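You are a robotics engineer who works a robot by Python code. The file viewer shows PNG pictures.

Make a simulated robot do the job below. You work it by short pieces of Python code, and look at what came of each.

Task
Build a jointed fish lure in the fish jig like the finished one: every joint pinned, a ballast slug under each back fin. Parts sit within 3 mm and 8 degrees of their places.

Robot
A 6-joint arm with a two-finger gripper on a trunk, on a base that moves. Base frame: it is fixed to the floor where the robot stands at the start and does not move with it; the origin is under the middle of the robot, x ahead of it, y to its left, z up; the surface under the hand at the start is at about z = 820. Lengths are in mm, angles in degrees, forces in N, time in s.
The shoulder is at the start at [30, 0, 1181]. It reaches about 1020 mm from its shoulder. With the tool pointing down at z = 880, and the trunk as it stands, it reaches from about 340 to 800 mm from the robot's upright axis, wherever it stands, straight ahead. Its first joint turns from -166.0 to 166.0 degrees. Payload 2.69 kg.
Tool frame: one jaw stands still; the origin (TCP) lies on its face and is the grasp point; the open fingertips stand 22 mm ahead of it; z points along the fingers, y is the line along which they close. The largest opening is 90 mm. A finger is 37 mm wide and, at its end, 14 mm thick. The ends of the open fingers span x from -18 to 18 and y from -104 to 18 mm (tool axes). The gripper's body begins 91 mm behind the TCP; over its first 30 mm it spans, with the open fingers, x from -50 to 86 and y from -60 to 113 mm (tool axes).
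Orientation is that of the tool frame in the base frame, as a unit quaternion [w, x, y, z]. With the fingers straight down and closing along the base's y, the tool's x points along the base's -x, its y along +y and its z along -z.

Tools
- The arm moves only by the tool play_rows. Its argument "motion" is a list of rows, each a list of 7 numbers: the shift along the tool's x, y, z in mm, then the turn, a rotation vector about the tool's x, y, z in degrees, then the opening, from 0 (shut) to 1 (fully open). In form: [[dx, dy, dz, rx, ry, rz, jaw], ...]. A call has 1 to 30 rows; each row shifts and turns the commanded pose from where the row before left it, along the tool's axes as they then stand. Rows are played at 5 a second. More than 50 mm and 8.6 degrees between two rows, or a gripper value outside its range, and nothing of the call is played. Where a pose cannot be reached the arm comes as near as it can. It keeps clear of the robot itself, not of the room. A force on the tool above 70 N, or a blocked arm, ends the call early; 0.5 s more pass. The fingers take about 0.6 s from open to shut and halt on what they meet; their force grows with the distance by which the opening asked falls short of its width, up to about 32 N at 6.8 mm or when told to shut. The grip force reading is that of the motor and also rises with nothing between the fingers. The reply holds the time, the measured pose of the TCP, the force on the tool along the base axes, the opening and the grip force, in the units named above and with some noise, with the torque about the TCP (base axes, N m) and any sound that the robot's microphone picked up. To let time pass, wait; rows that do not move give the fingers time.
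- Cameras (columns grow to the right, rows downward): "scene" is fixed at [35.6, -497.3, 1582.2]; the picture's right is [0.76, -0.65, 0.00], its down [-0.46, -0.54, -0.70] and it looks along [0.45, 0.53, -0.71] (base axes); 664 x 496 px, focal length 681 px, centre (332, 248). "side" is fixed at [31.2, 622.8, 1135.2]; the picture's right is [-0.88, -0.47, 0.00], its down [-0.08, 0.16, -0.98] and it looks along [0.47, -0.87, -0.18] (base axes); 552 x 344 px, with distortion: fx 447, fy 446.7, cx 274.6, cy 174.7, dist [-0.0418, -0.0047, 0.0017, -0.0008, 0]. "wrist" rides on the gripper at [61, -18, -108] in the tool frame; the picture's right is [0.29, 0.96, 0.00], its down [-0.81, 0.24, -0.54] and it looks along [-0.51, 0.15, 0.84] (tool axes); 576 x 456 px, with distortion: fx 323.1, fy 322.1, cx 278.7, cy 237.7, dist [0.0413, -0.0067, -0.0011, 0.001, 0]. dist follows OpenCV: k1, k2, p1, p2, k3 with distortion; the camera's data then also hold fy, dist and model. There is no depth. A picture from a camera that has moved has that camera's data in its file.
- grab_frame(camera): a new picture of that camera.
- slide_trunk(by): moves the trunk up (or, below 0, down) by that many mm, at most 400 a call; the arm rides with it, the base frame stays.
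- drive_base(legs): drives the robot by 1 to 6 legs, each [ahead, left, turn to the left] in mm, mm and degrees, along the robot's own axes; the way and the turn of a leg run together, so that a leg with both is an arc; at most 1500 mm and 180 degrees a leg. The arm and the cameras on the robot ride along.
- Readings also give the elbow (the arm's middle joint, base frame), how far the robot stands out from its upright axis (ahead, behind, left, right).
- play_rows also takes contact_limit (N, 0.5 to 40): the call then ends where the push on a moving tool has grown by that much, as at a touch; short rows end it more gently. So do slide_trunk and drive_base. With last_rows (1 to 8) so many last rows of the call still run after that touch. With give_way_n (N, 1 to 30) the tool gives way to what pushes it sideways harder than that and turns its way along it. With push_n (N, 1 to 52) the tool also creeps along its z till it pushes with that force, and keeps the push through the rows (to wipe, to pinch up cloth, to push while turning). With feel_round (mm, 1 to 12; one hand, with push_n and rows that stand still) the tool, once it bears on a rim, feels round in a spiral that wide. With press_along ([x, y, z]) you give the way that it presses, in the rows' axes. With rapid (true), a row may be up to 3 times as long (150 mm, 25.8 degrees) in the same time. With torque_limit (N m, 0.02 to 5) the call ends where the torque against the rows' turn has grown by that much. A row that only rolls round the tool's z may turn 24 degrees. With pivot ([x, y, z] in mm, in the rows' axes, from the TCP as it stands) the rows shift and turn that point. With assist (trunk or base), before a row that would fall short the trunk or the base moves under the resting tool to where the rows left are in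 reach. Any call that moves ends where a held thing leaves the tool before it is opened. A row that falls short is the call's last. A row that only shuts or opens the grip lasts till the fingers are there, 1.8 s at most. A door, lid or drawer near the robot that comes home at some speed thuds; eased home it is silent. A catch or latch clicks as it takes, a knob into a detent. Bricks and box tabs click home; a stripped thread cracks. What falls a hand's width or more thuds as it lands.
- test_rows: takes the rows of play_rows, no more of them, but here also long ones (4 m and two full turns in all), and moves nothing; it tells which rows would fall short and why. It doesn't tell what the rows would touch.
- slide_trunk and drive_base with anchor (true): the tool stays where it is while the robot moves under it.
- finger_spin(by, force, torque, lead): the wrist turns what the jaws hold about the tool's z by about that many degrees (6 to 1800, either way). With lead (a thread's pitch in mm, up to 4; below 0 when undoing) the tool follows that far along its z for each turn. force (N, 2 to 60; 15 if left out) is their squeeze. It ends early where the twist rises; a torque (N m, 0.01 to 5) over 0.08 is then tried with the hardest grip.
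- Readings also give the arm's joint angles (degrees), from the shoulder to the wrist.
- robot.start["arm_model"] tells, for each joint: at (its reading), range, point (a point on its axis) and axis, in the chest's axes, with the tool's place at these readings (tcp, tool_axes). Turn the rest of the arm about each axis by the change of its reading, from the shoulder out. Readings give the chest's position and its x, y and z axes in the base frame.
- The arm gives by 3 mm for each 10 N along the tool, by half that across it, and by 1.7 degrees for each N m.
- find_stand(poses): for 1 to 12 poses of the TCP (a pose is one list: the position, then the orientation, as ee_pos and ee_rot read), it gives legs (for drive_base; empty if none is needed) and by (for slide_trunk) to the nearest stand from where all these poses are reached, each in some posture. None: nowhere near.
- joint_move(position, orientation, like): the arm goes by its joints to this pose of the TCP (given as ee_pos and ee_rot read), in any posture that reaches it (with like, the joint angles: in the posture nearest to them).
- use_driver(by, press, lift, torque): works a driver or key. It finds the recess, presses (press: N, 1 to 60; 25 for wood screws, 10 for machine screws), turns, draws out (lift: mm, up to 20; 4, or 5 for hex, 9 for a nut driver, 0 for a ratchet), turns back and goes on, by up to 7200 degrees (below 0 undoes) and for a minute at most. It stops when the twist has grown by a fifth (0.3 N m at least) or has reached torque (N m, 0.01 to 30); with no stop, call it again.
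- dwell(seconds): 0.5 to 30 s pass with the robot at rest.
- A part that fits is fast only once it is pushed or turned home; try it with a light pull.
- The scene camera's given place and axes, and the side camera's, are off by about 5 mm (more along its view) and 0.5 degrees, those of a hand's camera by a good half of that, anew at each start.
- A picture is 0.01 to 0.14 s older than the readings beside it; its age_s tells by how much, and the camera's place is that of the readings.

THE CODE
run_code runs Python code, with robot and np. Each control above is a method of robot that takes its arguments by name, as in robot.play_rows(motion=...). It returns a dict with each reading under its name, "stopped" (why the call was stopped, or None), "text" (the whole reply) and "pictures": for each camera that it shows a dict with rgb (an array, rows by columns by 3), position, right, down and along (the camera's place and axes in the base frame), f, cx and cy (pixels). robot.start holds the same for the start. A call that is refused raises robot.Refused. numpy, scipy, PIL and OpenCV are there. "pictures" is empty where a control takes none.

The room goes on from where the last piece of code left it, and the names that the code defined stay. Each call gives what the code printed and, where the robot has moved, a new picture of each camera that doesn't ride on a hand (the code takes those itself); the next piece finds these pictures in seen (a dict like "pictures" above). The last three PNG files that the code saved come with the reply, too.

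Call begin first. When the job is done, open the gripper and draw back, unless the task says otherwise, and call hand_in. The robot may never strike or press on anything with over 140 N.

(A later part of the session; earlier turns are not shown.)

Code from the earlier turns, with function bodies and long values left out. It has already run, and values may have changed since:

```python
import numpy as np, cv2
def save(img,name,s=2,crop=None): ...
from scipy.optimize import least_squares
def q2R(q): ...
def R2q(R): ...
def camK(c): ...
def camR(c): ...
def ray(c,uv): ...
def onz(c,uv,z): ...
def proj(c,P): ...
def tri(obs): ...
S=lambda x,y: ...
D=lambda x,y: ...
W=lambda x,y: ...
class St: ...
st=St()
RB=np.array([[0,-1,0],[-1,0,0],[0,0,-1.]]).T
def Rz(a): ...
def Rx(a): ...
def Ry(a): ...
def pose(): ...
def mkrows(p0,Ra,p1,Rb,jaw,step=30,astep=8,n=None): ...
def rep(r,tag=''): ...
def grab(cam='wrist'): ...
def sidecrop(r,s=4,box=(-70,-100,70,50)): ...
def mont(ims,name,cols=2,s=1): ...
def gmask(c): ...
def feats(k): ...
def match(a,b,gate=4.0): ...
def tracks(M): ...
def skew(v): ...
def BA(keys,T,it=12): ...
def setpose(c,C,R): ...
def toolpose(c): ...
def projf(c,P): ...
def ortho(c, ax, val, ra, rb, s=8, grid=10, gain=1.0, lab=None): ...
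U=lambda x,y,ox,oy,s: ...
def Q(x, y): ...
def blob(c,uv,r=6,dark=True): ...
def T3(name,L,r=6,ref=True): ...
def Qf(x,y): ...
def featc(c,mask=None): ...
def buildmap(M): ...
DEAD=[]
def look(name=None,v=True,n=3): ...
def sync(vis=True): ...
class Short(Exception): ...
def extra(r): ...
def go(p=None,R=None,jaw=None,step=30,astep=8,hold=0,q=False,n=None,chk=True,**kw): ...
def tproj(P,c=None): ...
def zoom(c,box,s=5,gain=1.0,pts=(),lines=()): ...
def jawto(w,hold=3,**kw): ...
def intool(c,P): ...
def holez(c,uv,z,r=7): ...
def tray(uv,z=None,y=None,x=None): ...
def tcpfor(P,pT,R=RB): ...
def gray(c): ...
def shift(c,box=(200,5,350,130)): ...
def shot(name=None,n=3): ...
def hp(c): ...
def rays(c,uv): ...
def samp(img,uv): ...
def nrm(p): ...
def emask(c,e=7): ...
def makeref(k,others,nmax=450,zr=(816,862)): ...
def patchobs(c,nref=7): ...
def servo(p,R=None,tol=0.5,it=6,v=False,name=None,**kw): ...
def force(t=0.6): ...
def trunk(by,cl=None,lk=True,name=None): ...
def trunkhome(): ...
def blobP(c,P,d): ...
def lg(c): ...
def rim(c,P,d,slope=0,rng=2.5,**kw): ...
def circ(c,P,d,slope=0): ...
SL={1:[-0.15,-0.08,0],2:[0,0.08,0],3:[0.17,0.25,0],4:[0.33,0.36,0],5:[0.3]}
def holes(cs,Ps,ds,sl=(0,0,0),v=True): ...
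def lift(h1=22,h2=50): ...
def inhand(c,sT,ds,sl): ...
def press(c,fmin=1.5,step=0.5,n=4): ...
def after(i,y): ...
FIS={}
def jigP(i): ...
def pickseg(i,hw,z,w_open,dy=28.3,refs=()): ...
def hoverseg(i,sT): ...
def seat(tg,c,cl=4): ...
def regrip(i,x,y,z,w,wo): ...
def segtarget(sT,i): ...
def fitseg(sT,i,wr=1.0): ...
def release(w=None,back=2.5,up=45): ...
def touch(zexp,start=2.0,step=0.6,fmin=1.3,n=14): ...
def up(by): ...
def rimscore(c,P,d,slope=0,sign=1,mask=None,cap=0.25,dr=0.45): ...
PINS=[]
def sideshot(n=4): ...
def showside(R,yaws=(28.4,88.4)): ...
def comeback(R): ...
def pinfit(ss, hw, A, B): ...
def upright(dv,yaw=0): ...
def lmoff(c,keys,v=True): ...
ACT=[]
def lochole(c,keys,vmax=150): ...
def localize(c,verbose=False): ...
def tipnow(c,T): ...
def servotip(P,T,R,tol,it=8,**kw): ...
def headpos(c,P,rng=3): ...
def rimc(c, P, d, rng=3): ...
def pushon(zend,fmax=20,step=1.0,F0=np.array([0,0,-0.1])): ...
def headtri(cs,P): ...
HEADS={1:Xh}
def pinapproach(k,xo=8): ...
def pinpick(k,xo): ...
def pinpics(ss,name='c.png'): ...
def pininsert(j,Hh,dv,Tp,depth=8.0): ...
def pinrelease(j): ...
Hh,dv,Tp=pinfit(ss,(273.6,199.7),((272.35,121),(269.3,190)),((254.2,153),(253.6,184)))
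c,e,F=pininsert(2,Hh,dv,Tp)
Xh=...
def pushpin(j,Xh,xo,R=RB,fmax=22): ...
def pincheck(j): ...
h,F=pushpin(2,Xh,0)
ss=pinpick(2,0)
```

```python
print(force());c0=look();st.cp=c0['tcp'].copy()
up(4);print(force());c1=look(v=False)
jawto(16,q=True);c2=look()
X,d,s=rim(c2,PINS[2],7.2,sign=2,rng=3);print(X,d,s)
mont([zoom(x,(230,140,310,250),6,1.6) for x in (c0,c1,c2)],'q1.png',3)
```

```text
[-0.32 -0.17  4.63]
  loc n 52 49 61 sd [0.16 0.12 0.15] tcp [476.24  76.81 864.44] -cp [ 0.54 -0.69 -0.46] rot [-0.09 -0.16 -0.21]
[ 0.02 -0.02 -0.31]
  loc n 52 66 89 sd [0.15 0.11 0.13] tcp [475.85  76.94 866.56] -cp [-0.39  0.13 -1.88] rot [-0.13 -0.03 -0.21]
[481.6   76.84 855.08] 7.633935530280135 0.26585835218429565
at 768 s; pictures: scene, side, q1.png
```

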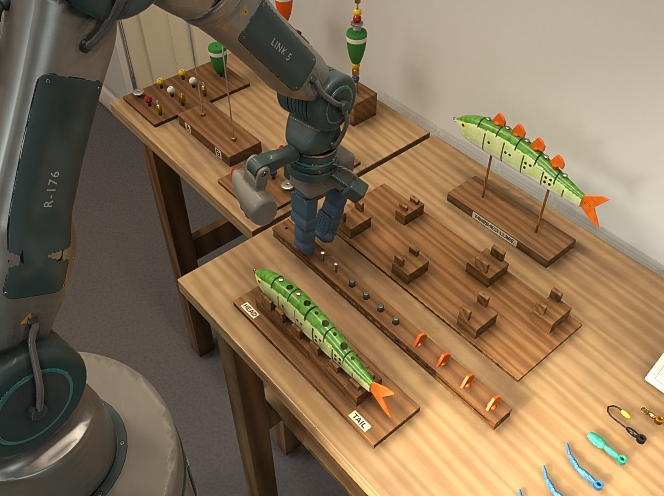

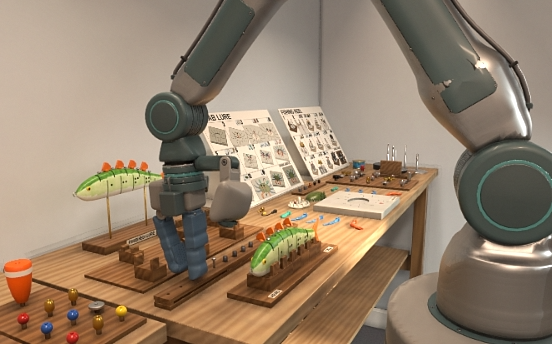

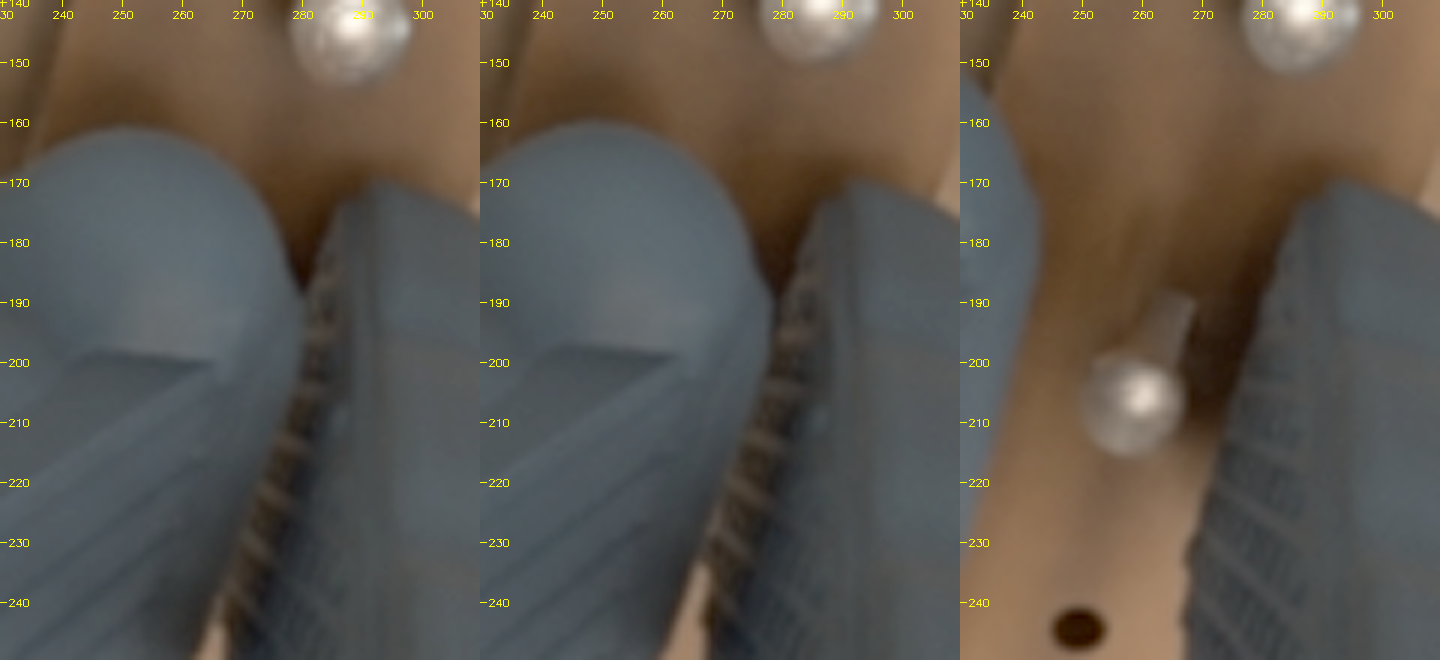

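```python
RP=Ry(8)@RB
def pinapproach(k,xo=8,first=True):
    P=PINS[k]
    if first: go([st.cp[0],st.cp[1],950],q=True);go([470,P[1]+xo,950],RP,jaw=18/90,q=True)
    sync()
    t1=P-RP@np.array([xo,-2.7,5.0]);t1[2]=838.45-(RP@[0,1,22])[2]
    c=servo(t1+[-3,0,24],RP,tol=1.0,jaw=18/90)
    c=servo(t1+[-3,0,3],RP,tol=(0.8,0.8,0.8),contact_limit=3,step=10)
    assert not st.last['stopped']
    c=servo(t1,RP,tol=(0.45,0.7,0.25),it=10)
    X,d,s=rim(c,P,7.2,sign=2,rng=4);print('head',X,'in tool',intool(c,X),'tip z',(c['tcp']+c['tR']@[0,1,22])[2])
    return c
def pinpick(k,xo,first=True):
    c0=pinapproach(k,xo,first)
    r=jawto(3.0);print('F',force(1.0));c1=look()
    assert 5.5<r['gripper_width']<7.6
    c2,F,r=trunk(6);c3,F,r=trunk(22)
    mont([zoom(x,(240,140,310,250),5,1.6) for x in (c0,c1,c2,c3)],'q2.png',4)
    assert 5.5<st.last['gripper_width']<7.6
    P=PINS[k];DEAD.append((P-[8,8,25],P+[8,8,5]))
    go(st.cp+[0,0,40],q=True);trunkhome()
    return showside(RP)
go(st.cp+[0,0,16],q=True)
ss=pinpick(2,0,False);pinpics(ss,'p3.png')
```

```text
servo [473.22  77.26 883.66] e [ 0.15 -0.63 -0.44] rot [ 0.2  -0.03 -0.11] n 50 70 sd 0.15 it 1 F [0.27, -0.3, -0.11] w 17.6
servo [472.61  78.23 862.69] e [-0.45  0.34 -0.4 ] rot [ 0.24 -0.02 -0.1 ] n 47 65 sd 0.15 it 0 F [0.53, 0.42, -0.2] w 17.6
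servo [476.03  77.9  859.99] e [-0.03  0.01 -0.11] rot [ 0.21  0.02 -0.12] n 49 64 sd 0.15 it 6 F [-0.03, 0.4, 0.04] w 17.6
head [481.72  76.91 855.08] in tool [ 1.   -6.31  4.06] tip z 838.3438554172783
 t 778.7 p [474.8  78.9 861. ] err [-1.25  1.    0.96] rerr [ 0.24  0.03 -0.1 ] F [0.3, 0.4, 0.0] w 7.2 g 29.9 stop None 
F [-0.13  0.22 -0.02]
  loc n 44 46 65 sd [0.15 0.12 0.14] tcp [475.85  77.74 859.63] -cp [-0.2  -0.16 -0.41] rot [ 0.14  0.17 -0.08]
trunk 6 tcp [476.09  77.56 865.75] F [-0.04 -0.04  0.08] T [-0.01, 0.0, 0.02] w 7.2 g 29.9  
trunk 22 tcp [476.    77.71 887.2 ] F [ 0.06 -0.19  0.3 ] T [-0.02, -0.03, 0.01] w 7.2 g 29.7
at 796 s; pictures: scene, side, q2.png, p3.png
```

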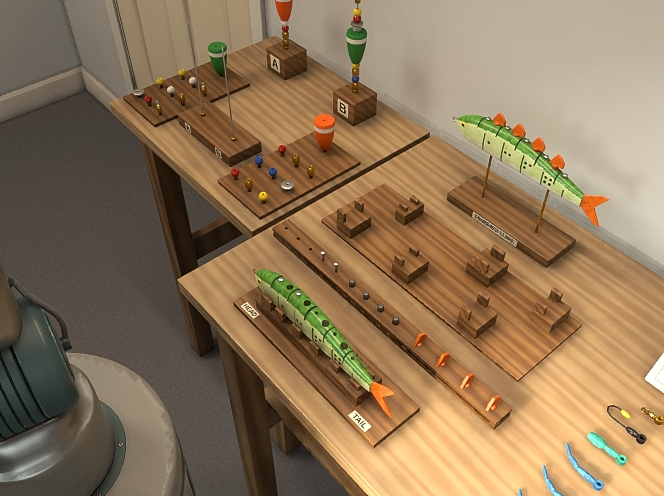

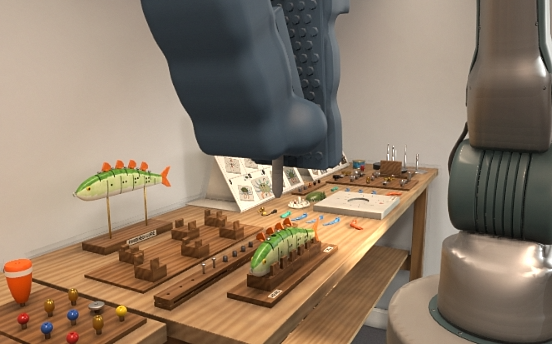

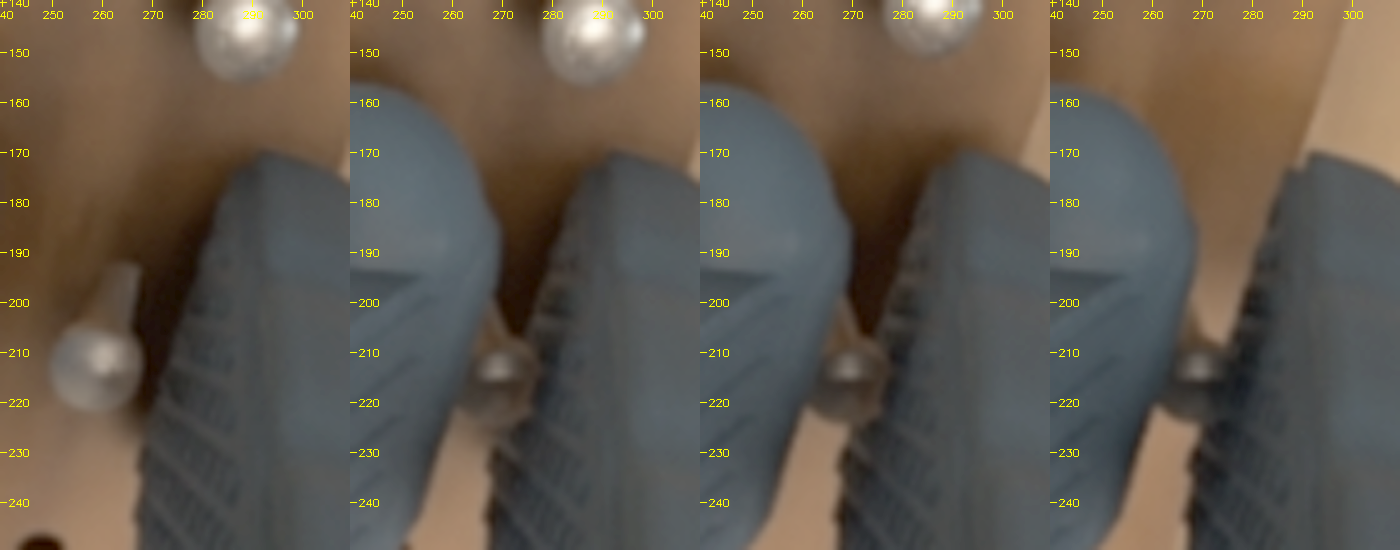

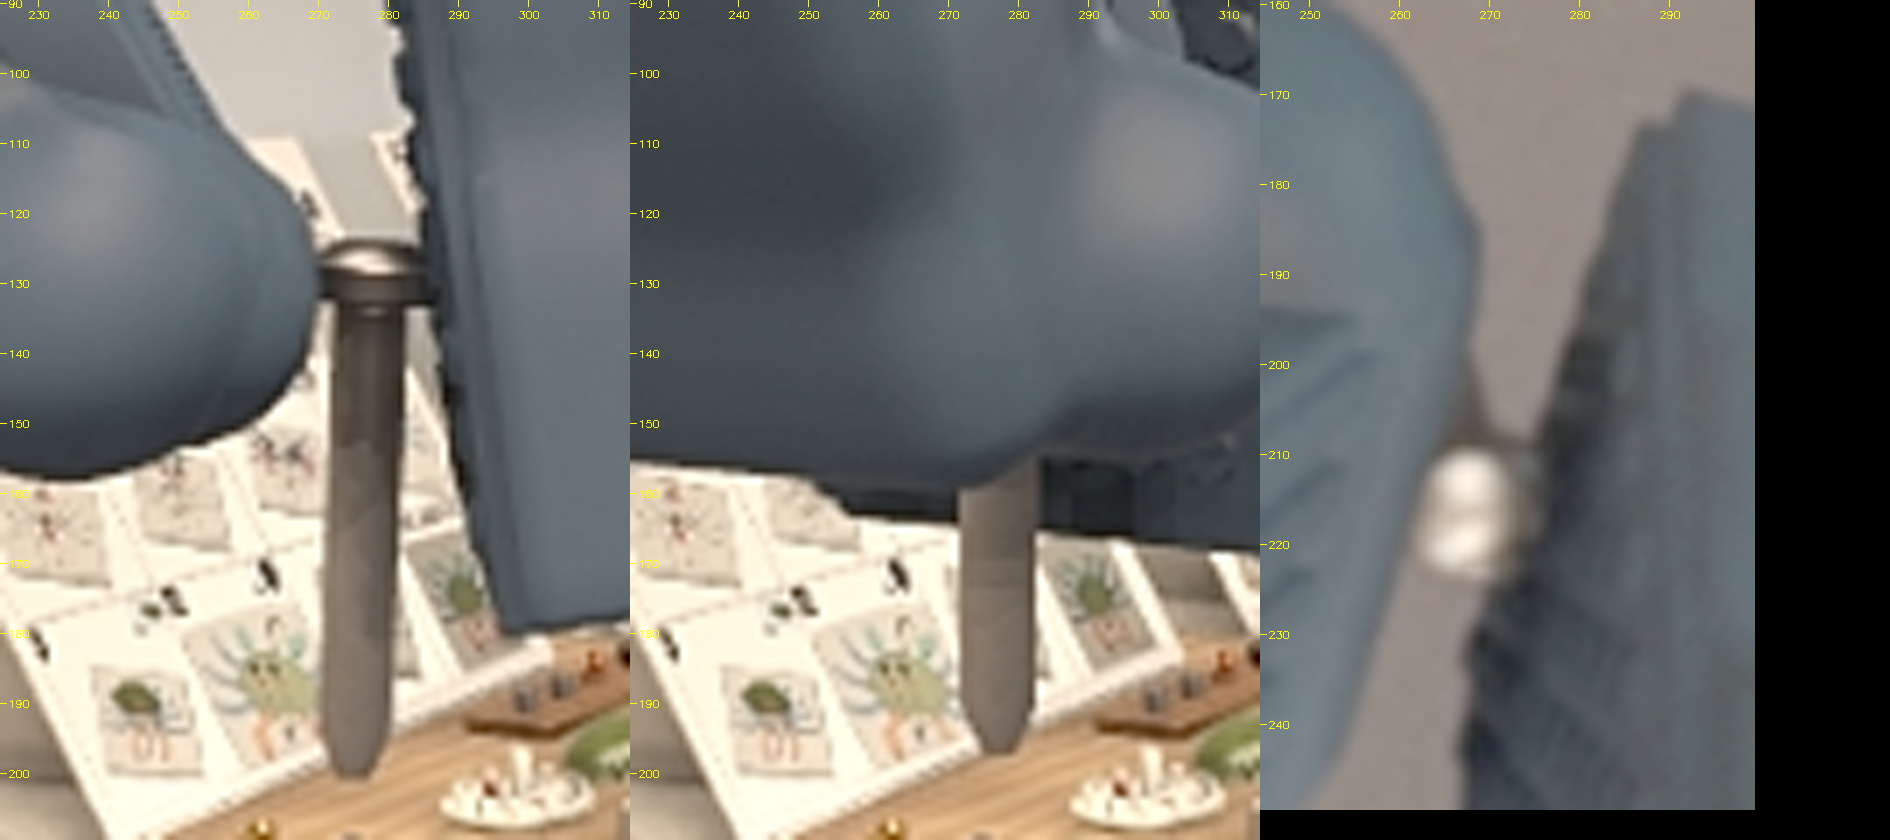

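```python
def pinfit(ss,hw,A,B,hz=4.2):
    def dirv(x): return Rx(x[0])@Ry(x[1])@np.array([0,0,1.])
    Hh=tray(hw,z=hz)
    def f(x):
        d=dirv(x);s=ss[0];h=s['tcp']+s['tR']@Hh;t=s['tcp']+s['tR']@(Hh+d*x[2]);u=proj(s,[h,t]);r=list((u[1]-u[0])-(np.array(A[1])-A[0]))
        s=ss[1];u=proj(s,[s['tcp']+s['tR']@(Hh+d*k) for k in (12,25)]);sl=(u[1,0]-u[0,0])/(u[1,1]-u[0,1])
        r.append((B[1][0]-B[0][0])-sl*(B[1][1]-B[0][1]));return r
    x=least_squares(f,[8,0,27]).x;d=dirv(x);T=Hh+d*x[2];print('head',Hh,'tilt',x,'tip',T,'tip px',tproj([T]));return Hh,d,T
Hh,dv,Tp=pinfit(ss,(268.0,215.6),((277.65,128.6),(275.1,200.6)),((277.07,161),(277.07,189.6)))
c,e,F=pininsert(3,Hh,dv,Tp,depth=7.5)
if e[2]<-4.5: Xh=pinrelease(3)
```

```text
head [ 1.04 -2.45  4.2 ] tilt [10.19 -1.49 26.58] tip [ 0.35 -7.15 30.35] tip px [[259.62 187.37]]
servo [372.64 -63.49 952.34] e [-0.07  0.62  0.51] rot [-0.03  0.02 -0.26] n 5 11 sd 0.36 it 1 F [-0.03, 0.25, 0.2] w 7.2
    lm ('p', 3) [255. 171.] [-3.26  0.62] 4.0 0.06
    lm ('p', 4) [270.  95.] [0.11 0.14] 4.69 0.24
    lm ('s', 3) [263. 134.] [ 0.02 -0.04] 9.12 0.22
    lm ('s', 4) [279.  51.] [-0.13 -0.09] 9.07 0.15
servo [372.72 -63.81 936.75] e [ 0.02  0.31 -0.08] rot [-0.19 -0.12 -0.3 ] n 5 9 sd 0.32 it 5 F [-0.07, 0.55, 0.36] w 7.2
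   tip err [ 0.08  0.2  -0.08] landmarks 2 0.28
trunk -3.5 tcp [373.15 -64.27 932.97] F [-0.28  0.24  0.29] T [0.01, -0.04, -0.04] w 7.2 g 30.5  
     tip [ 0.44 -0.25 -0.86] 2
trunk -2 tcp [372.74 -64.17 930.97] F [ 0.06 -0.05  0.2 ] T [-0.02, -0.02, 0.01] w 7.2 g 30.0  
     tip [ 0.05 -0.16 -2.86] 2
trunk -2 tcp [372.59 -64.23 928.98] F [-0.09 -0.13  0.26] T [0.04, 0.01, 0.02] w 7.2 g 29.6  
     tip [-0.08 -0.17 -4.85] 2
trunk -1.5 tcp [372.96 -63.78 928.04] F [0.06 0.24 0.04] T [0.01, 0.0, 0.02] w 7.2 g 30.4  
     tip [ 0.24  0.24 -5.79] 2
trunk -1.5 tcp [372.54 -64.07 926.47] F [ 0.13 -0.34  1.  ] T [0.0, -0.02, -0.01] w 7.2 g 29.7  
     tip [-0.14 -0.08 -7.36] 2
trunk -1.5 tcp [372.66 -63.73 925.76] F [-0.55 -0.61  2.11] T [-0.05, 0.05, -0.02] w 7.2 g 30.1  
     tip [-0.04  0.23 -8.07] 2
servo [358.56 -91.58 950.04] e [ 0.56 -1.31 -0.68] rot [-0.02  0.17 -0.22] n 45 29 sd 0.24 it 0 F [0.03, 0.07, -0.06] w 39.8
servo [359.73 -34.9  950.53] e [ 1.73  0.37 -0.19] rot [-0.27  0.24 -0.27] n 27 18 sd 0.3 it 0 F [0.51, 1.05, 0.13] w 39.8
head [375.35 -65.67 921.17] [0.3, 0.1, 0.3]
at 825 s; pictures: scene, side, a.png, b.png
```

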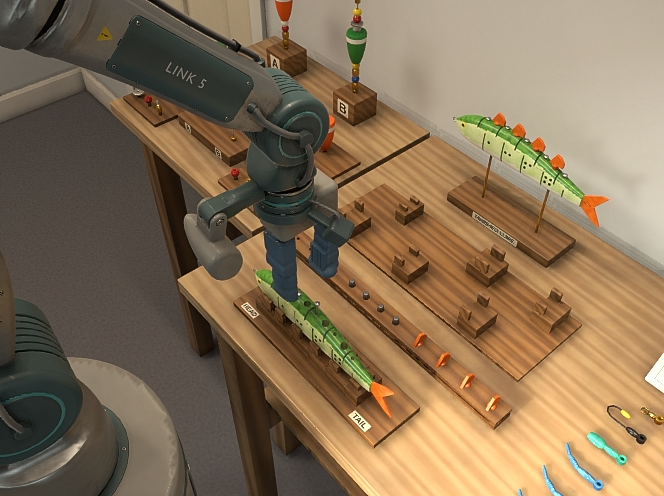

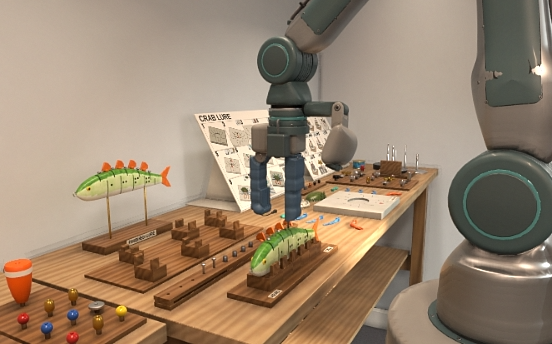

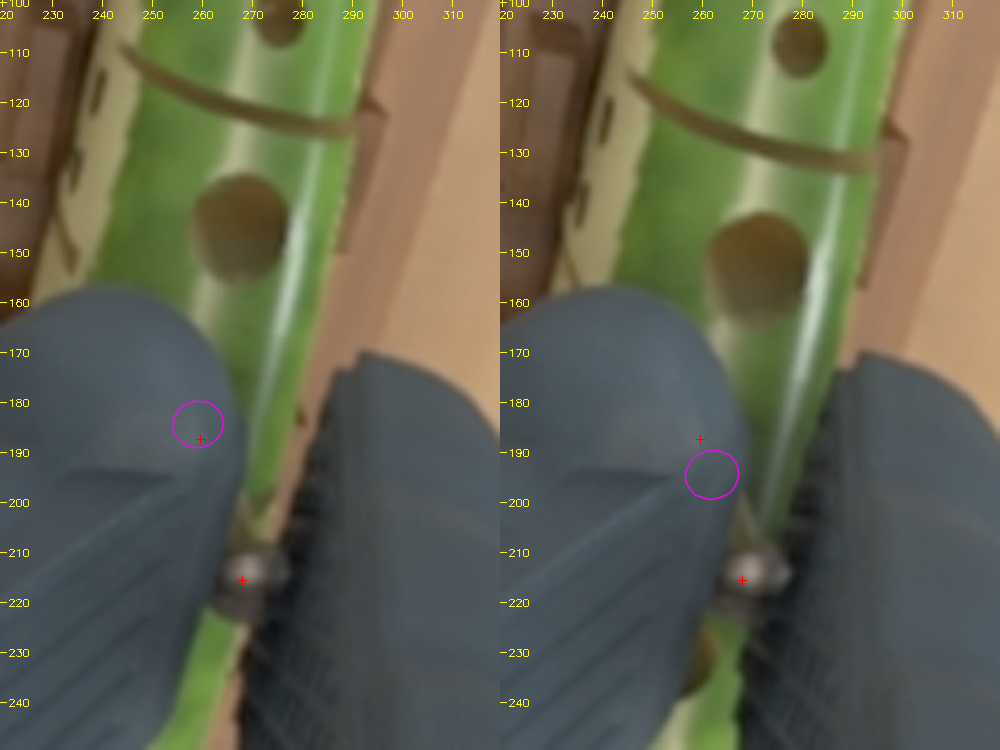

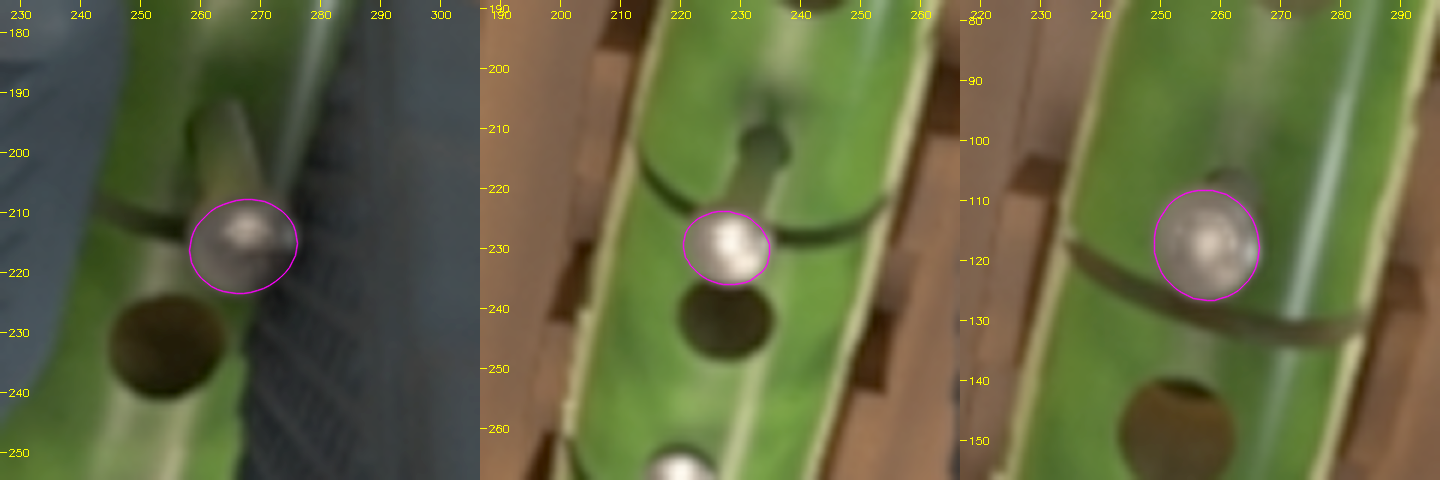

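```python
h,F=pushpin(3,Xh,-12.5)
assert h<4
pincheck(3)
ss=pinpick(3,-4);pinpics(ss,'p4.png')
```

```text
servo [379.05 -78.   946.63] e [-0.47  0.04 -0.04] rot [-0.16  0.23 -0.28] n 49 38 sd 0.26 it 1 F [0.05, -0.02, 0.1] w 39.8
19.9:-0.1 18.2:3.1 16.1:2.4 13.2:3.0 12.0:5.9 11.3:7.6 10.2:8.5 9.9:10.8 6.6:7.4 5.4:7.7 3.6:6.7 3.4:7.6 2.5:8.8 2.2:10.8 2.0:13.6 | F [-1.57  0.59 13.6 ] xy [ 0.95 -0.23] 
servo [358.6  -32.38 941.2 ] e [ 0.6  -0.11  0.47] rot [ 0.21 -0.35  0.26] n 75 68 sd 0.25 it 0 F [-0.28, 0.66, -0.05] w 69.9
servo [358.26 -89.66 941.02] e [0.26 0.61 0.3 ] rot [-0.46 -0.11 -0.1 ] n 71 72 sd 0.2 it 1 F [0.41, 0.6, 0.06] w 69.9
servo [ 357.55 -130.77  940.31] e [-0.45 -0.5  -0.41] rot [-0.4  -0.08 -0.1 ] n 98 118 sd 0.17 it 0 F [0.02, -0.58, 0.4] w 69.9
head [374.66 -65.9  905.33] [0.4, 0.3, 0.3]
above hole [ 0.28 -0.63  2.61]
2 [[374.75, -28.71, 905.97], [374.6, -47.51, 905.18]]
3 [[374.38, -65.27, 902.72], [374.31, -82.86, 898.92]]
4 [[374.56, -100.66, 894.12], [374.37, -118.62, 887.69]]
servo [473.46  44.07 883.84] e [ 0.35  0.37 -0.25] rot [ 0.24  0.07 -0.04] n 46 80 sd 0.15 it 1 F [0.31, 0.48, 0.05] w 18.1
servo [473.04  44.36 863.07] e [-0.07  0.66 -0.03] rot [ 0.19  0.08 -0.03] n 43 58 sd 0.15 it 0 F [0.4, -0.12, -0.33] w 18.1
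servo [476.17  43.38 860.32] e [ 0.05 -0.32  0.22] rot [ 0.22  0.14 -0.02] n 42 58 sd 0.14 it 5 F [-0.25, -0.25, -0.25] w 18.1
head [480.05  46.37 855.29] in tool [-2.97 -4.56  4.44] tip z 838.6809049514352
 t 864.0 p [475.3  45.3 861. ] err [-0.84  1.76  0.79] rerr [ 0.24  0.19 -0.02] F [-0.5, 0.4, -0.2] w 7.2 g 29.0 stop None 
F [-0.36  0.1  -0.07]
  loc n 37 53 73 sd [0.14 0.11 0.14] tcp [475.78  43.88 859.88] -cp [-0.35  0.34 -0.33] rot [ 0.15  0.25 -0.01]
trunk 6 tcp [476.06  43.07 865.96] F [ 0.07  0.31 -0.45] T [0.04, 0.0, 0.03] w 7.2 g 28.8  
trunk 22 tcp [475.95  43.24 887.96] F [-0.05  0.1  -0.01] T [-0.01, 0.06, 0.01] w 7.2 g 29.0
at 881 s; pictures: scene, side, d.png, q2.png, p4.png
```

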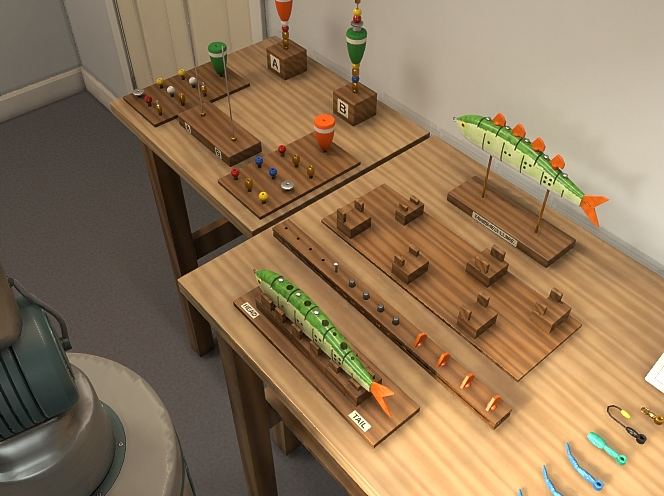

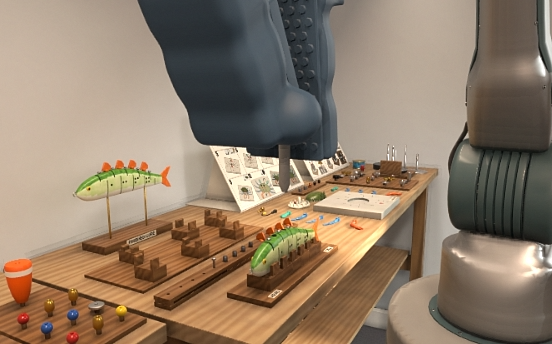

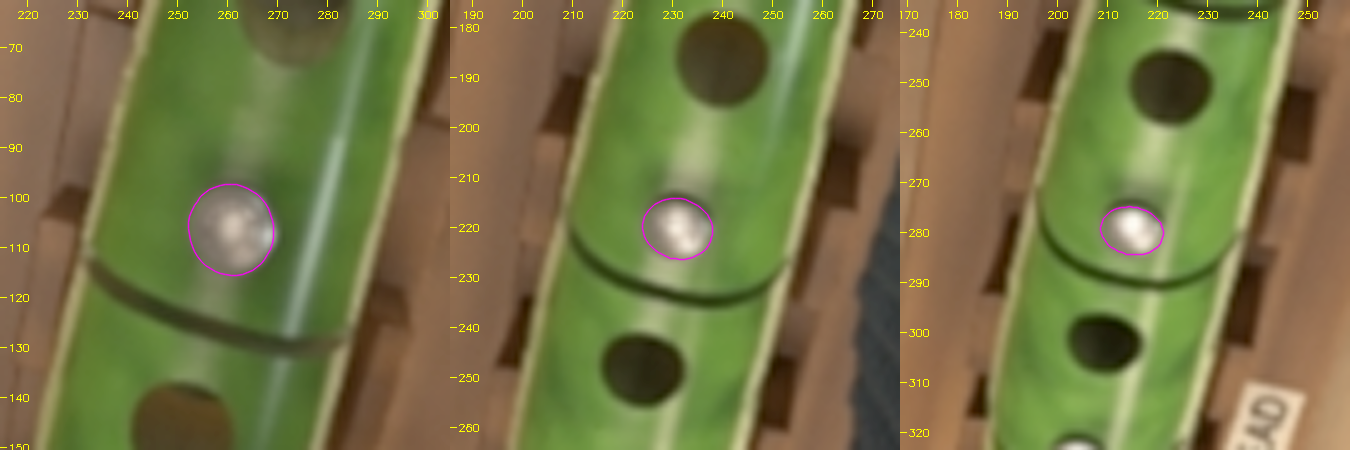

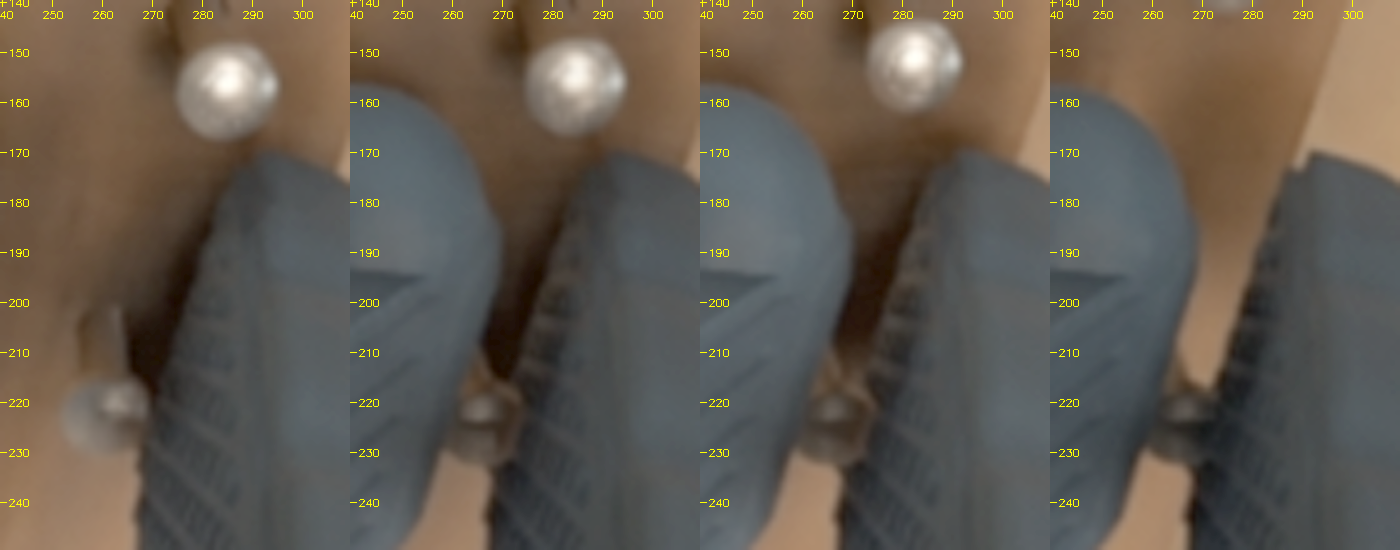

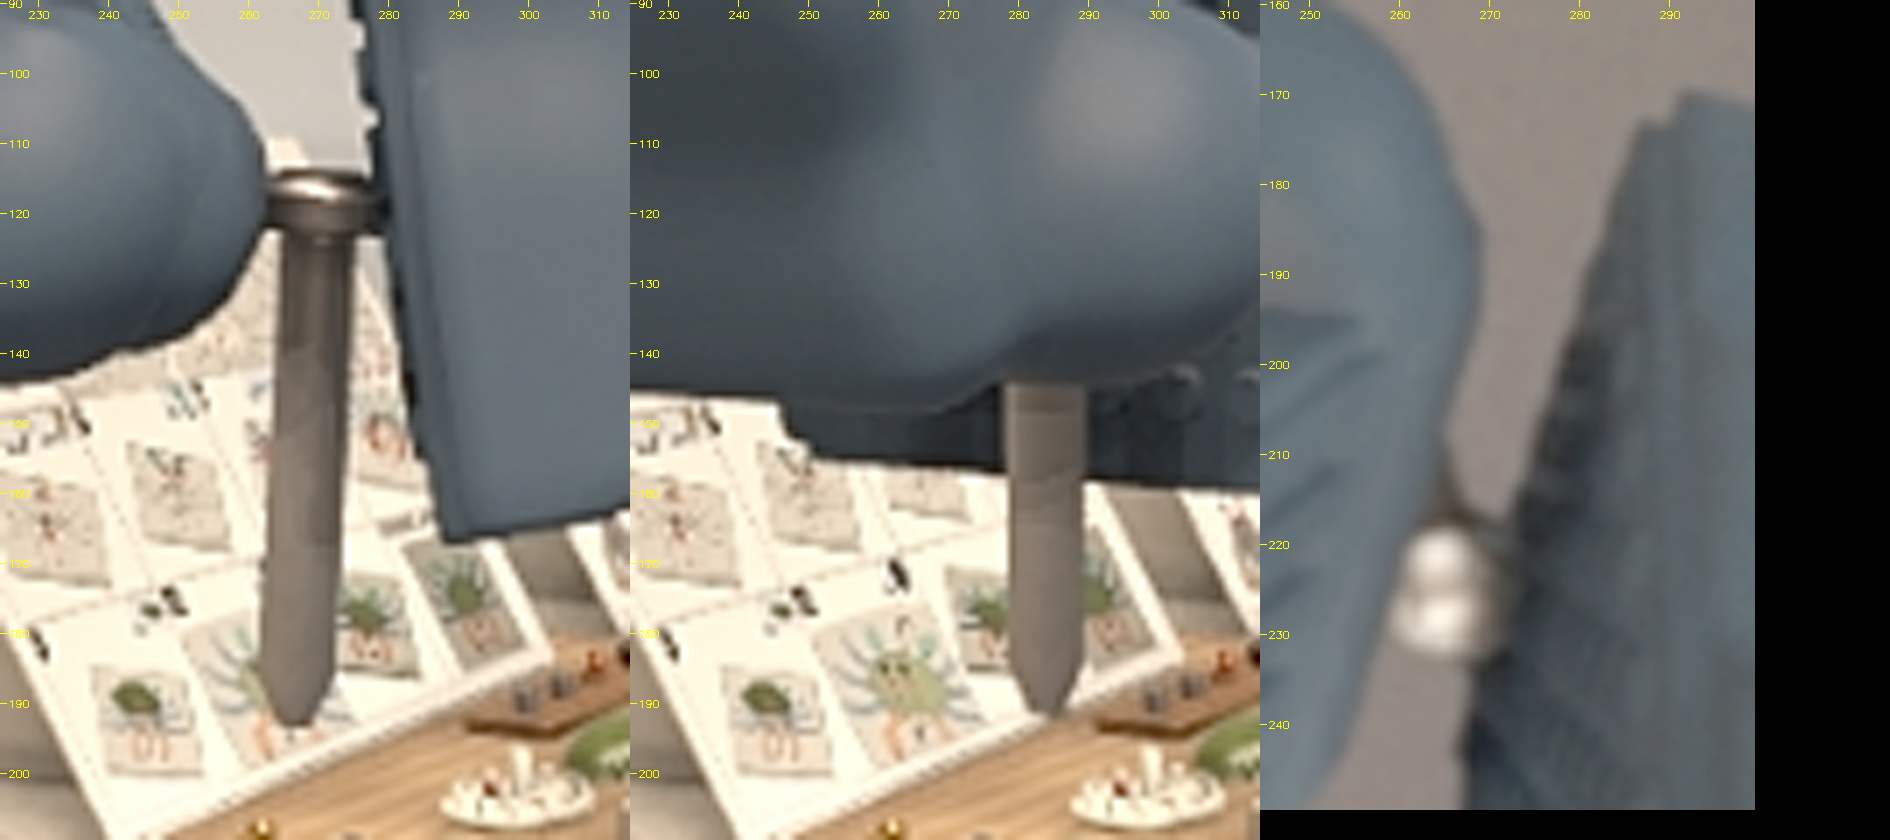

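```python
lochole.__defaults__=(168,)
Hh,dv,Tp=pinfit(ss,(265.3,224.5),((270.25,118.6),(266.5,193.3)),((283.9,146.7),(283.85,182.4)),hz=4.5)
c,e,F=pininsert(4,Hh,dv,Tp,depth=6.8)
if e[2]<-4.5: Xh=pinrelease(4)
```

```text
head [-3.46 -2.36  4.5 ] tilt [11.04 -2.02 26.54] tip [-4.39 -7.44 30.54] tip px [[256.53 195.86]]
servo [ 373.03 -104.14  943.26] e [-0.09 -0.19 -0.39] rot [-0.05  0.46 -0.14] n 23 32 sd 0.24 it 3 F [0.11, -0.17, -0.06] w 7.2
    lm ('p', 4) [251. 181.] [ 3.01 -1.74] 4.0 0.01
    lm ('p', 5) [268. 105.] [0.16 0.06] 4.64 0.23
    lm ('s', 4) [258. 144.] [-0.24 -0.06] 8.75 0.2
servo [ 372.79 -103.87  928.73] e [-0.33  0.07  0.08] rot [-0.    0.34 -0.14] n 21 27 sd 0.28 it 3 F [-0.25, -0.08, 0.24] w 7.2
   tip err [-0.51  0.07  0.07] landmarks 2 0.72
trunk -3.5 tcp [ 372.63 -103.97  925.33] F [ 0.09 -0.19 -0.12] T [-0.01, 0.02, 0.01] w 7.2 g 28.9  
     tip [-0.7  -0.02 -0.33] 2
trunk -2 tcp [ 372.67 -103.62  923.05] F [ 0.32 -0.17  0.  ] T [0.02, -0.02, -0.01] w 7.2 g 28.1  
     tip [-0.64  0.31 -2.61] 1
trunk -2 tcp [ 372.52 -103.89  921.14] F [-0.28 -0.11 -0.17] T [-0.02, -0.03, 0.01] w 7.2 g 28.9  
     tip [-0.79  0.04 -4.52] 1
trunk -1.5 tcp [ 372.79 -103.63  920.34] F [-0.07 -0.09  0.28] T [-0.01, 0.01, 0.02] w 7.2 g 28.9  
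     tip [-0.54  0.27 -5.33] 1
trunk -1.5 tcp [ 372.37 -104.07  918.47] F [-0.05  0.99  0.91] T [0.01, -0.04, 0.02] w 7.2 g 28.9  
     tip [-0.96 -0.14 -7.19] 1
servo [ 358.56 -126.28  941.3 ] e [ 0.56 -0.63 -0.82] rot [-0.07  0.31 -0.11] n 77 89 sd 0.17 it 0 F [0.02, -0.27, -0.12] w 40.0
servo [359.23 -70.68 942.63] e [ 1.23 -0.03  0.51] rot [-0.29  0.33 -0.09] n 31 24 sd 0.28 it 0 F [0.18, 1.31, -0.17] w 40.0
head [374.77 -99.77 913.67] [0.9, 0.8, 0.7]
at 909 s; pictures: scene, side, a.png, b.png
```

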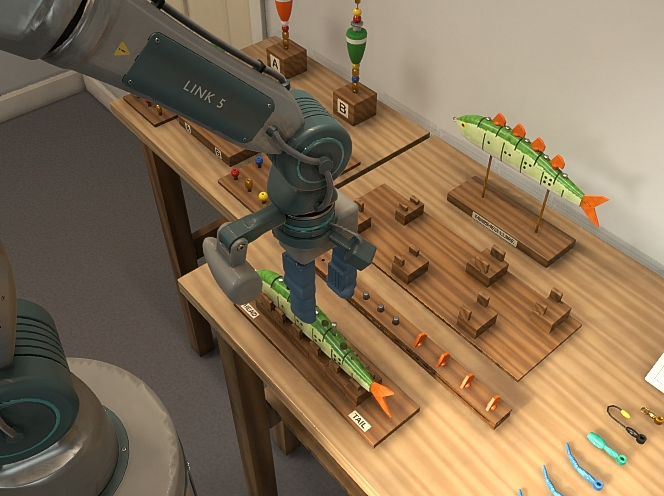

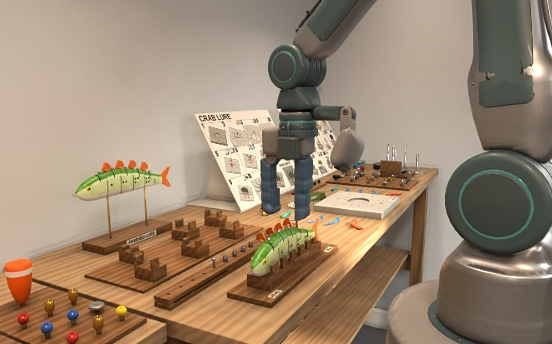

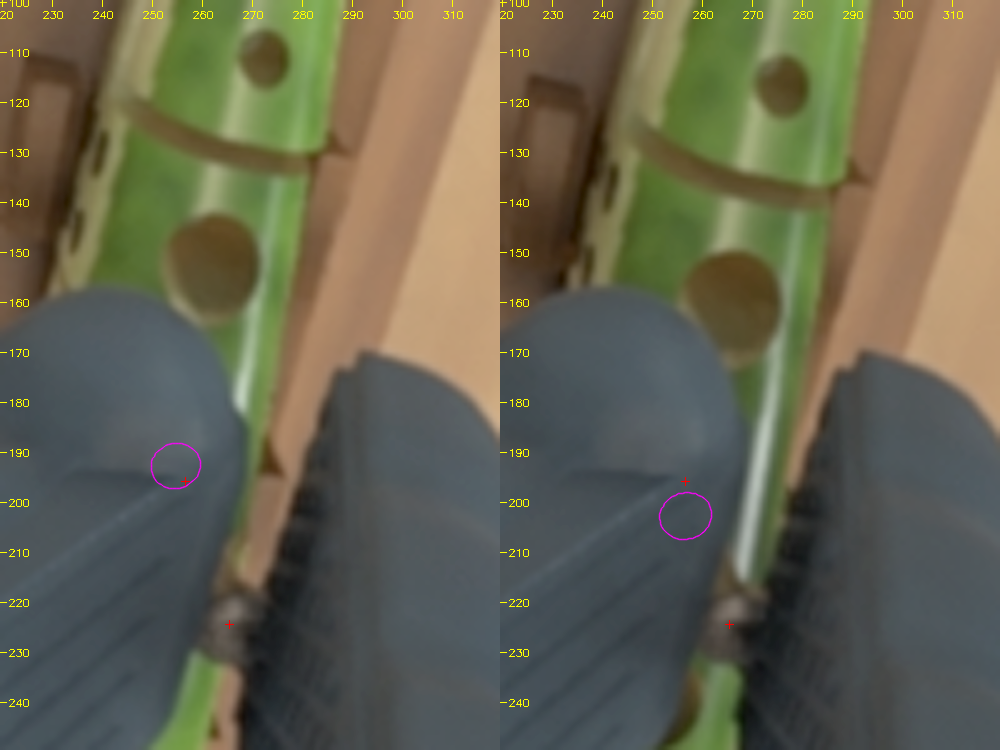

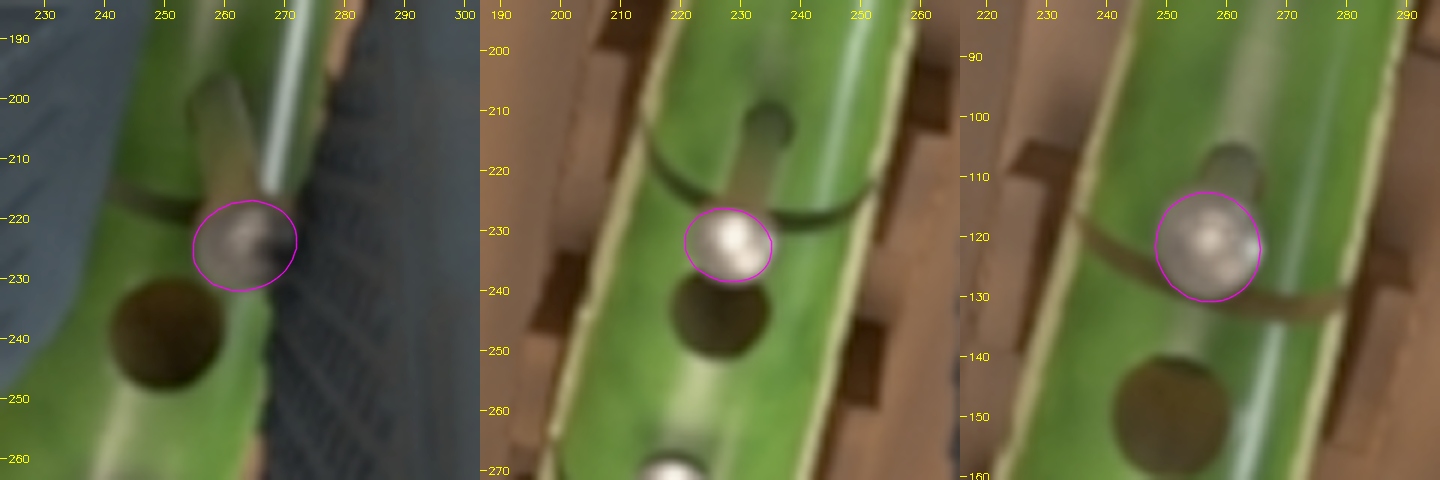

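```python
def pushpin(j,Xh,xo,R=RB,fmax=22,hend=4.2):
    hp_=FIS[j][0]
    pt=np.array([xo,4.5,22.]);t=np.array([(Xh[0]*2+hp_[0])/3,(Xh[1]*2+hp_[1])/3,Xh[2]+1.0])-R@pt
    go([st.cp[0],st.cp[1],max(st.cp[2],t[2]+9)],q=True);go(t+[0,0,9],R,q=True);c=servo(t+[0,0,2.5],R,tol=(0.6,0.6,1))
    F0=force(1.0);step=2.5;log=[]
    while True:
        up(-step);F=force(0.5)-F0;c=look(v=False);p=tipnow(c,pt);h=p[2]-hp_[2];log.append('%.1f:%.1f'%(h,F[2]))
        if F[2]>fmax or np.abs(F[:2]).max()>6 or (h<hend and F[2]>13.5) or h<1.0: break
        step=2.5 if F[2]<4 and h>9 else (1.5 if h>6 else 0.9)
    print(' '.join(log),'| F',F,'xy',p[:2]-hp_[:2],extra(st.last) or '')
    return h,F
h,F=pushpin(4,Xh,-13.5)
assert h<4.5
pincheck(4)
ss=pinpick(4,-4);pinpics(ss,'p5.png')
```

```text
servo [ 378.87 -113.75  939.15] e [-0.33 -0.18 -0.02] rot [-0.11  0.29 -0.12] n 72 84 sd 0.18 it 1 F [-0.59, -0.63, -0.13] w 40.0
20.6:-0.1 19.3:2.6 16.3:2.4 13.5:2.6 12.4:5.0 11.7:5.8 10.9:9.8 8.9:8.3 7.7:8.2 5.5:7.9 4.9:6.6 3.6:7.6 3.5:7.9 2.9:8.8 2.3:11.0 2.3:13.6 | F [-0.47 -0.65 13.61] xy [ 0.6  -0.14] 
servo [358.29 -66.9  931.79] e [ 0.29  0.76 -0.34] rot [-0.11 -0.17 -0.03] n 70 70 sd 0.26 it 0 F [-0.36, 1.13, 0.12] w 70.3
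servo [ 357.74 -124.14  931.69] e [-0.26  1.52 -0.43] rot [ 0.23 -0.12 -0.12] n 100 101 sd 0.17 it 0 F [-0.21, -0.93, -0.08] w 70.3
servo [ 357.93 -166.08  931.73] e [-0.07 -0.42 -0.39] rot [ 0.05 -0.19 -0.13] n 84 117 sd 0.2 it 0 F [-0.13, -0.07, -0.32] w 70.3
head [ 373.89 -101.19  896.65] [0.7, 0.2, 0.4]
above hole [-0.67 -0.53  2.53]
3 [[374.38, -65.27, 902.72], [374.16, -82.7, 898.92]]
4 [[374.56, -100.66, 894.12], [374.09, -118.27, 887.69]]
5 [[373.37, -136.94, 882.6]]
servo [473.76  14.32 883.11] e [ 0.41  0.48 -0.99] rot [-0.09  0.19  0.12] n 46 78 sd 0.16 it 1 F [-0.05, 0.16, -0.05] w 17.6
servo [473.6   13.95 863.13] e [0.26 0.11 0.03] rot [-0.06  0.05  0.09] n 34 65 sd 0.17 it 4 F [-0.22, -0.27, -0.04] w 17.6
servo [476.04  13.31 860.18] e [-0.3  -0.53  0.08] rot [-0.01  0.14  0.1 ] n 40 77 sd 0.15 it 3 F [0.2, 0.49, 0.23] w 17.6
head [480.36  17.6  854.94] in tool [-4.28 -5.03  4.57] tip z 838.544368100799
 t 952.4 p [477.2  13.8 861.3] err [1.01 0.22 1.16] rerr [-0.08  0.36  0.01] F [-1.8, -0.5, -0.6] w 7.0 g 31.5 stop None 
F [-1.1   0.37  0.15]
  loc n 31 62 91 sd [0.18 0.12 0.15] tcp [476.24  13.36 859.73] -cp [ 0.05 -0.21 -0.4 ] rot [-0.03  0.4   0.1 ]
trunk 6 tcp [475.7   13.41 865.92] F [-0.22  0.02  0.08] T [0.0, -0.01, 0.0] w 7.0 g 30.8  
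trunk 22 tcp [476.3   13.37 888.11] F [ 0.13 -0.26  0.1 ] T [0.02, 0.02, -0.01] w 7.0 g 31.1
at 969 s; pictures: scene, side, d.png, q2.png, p5.png
```

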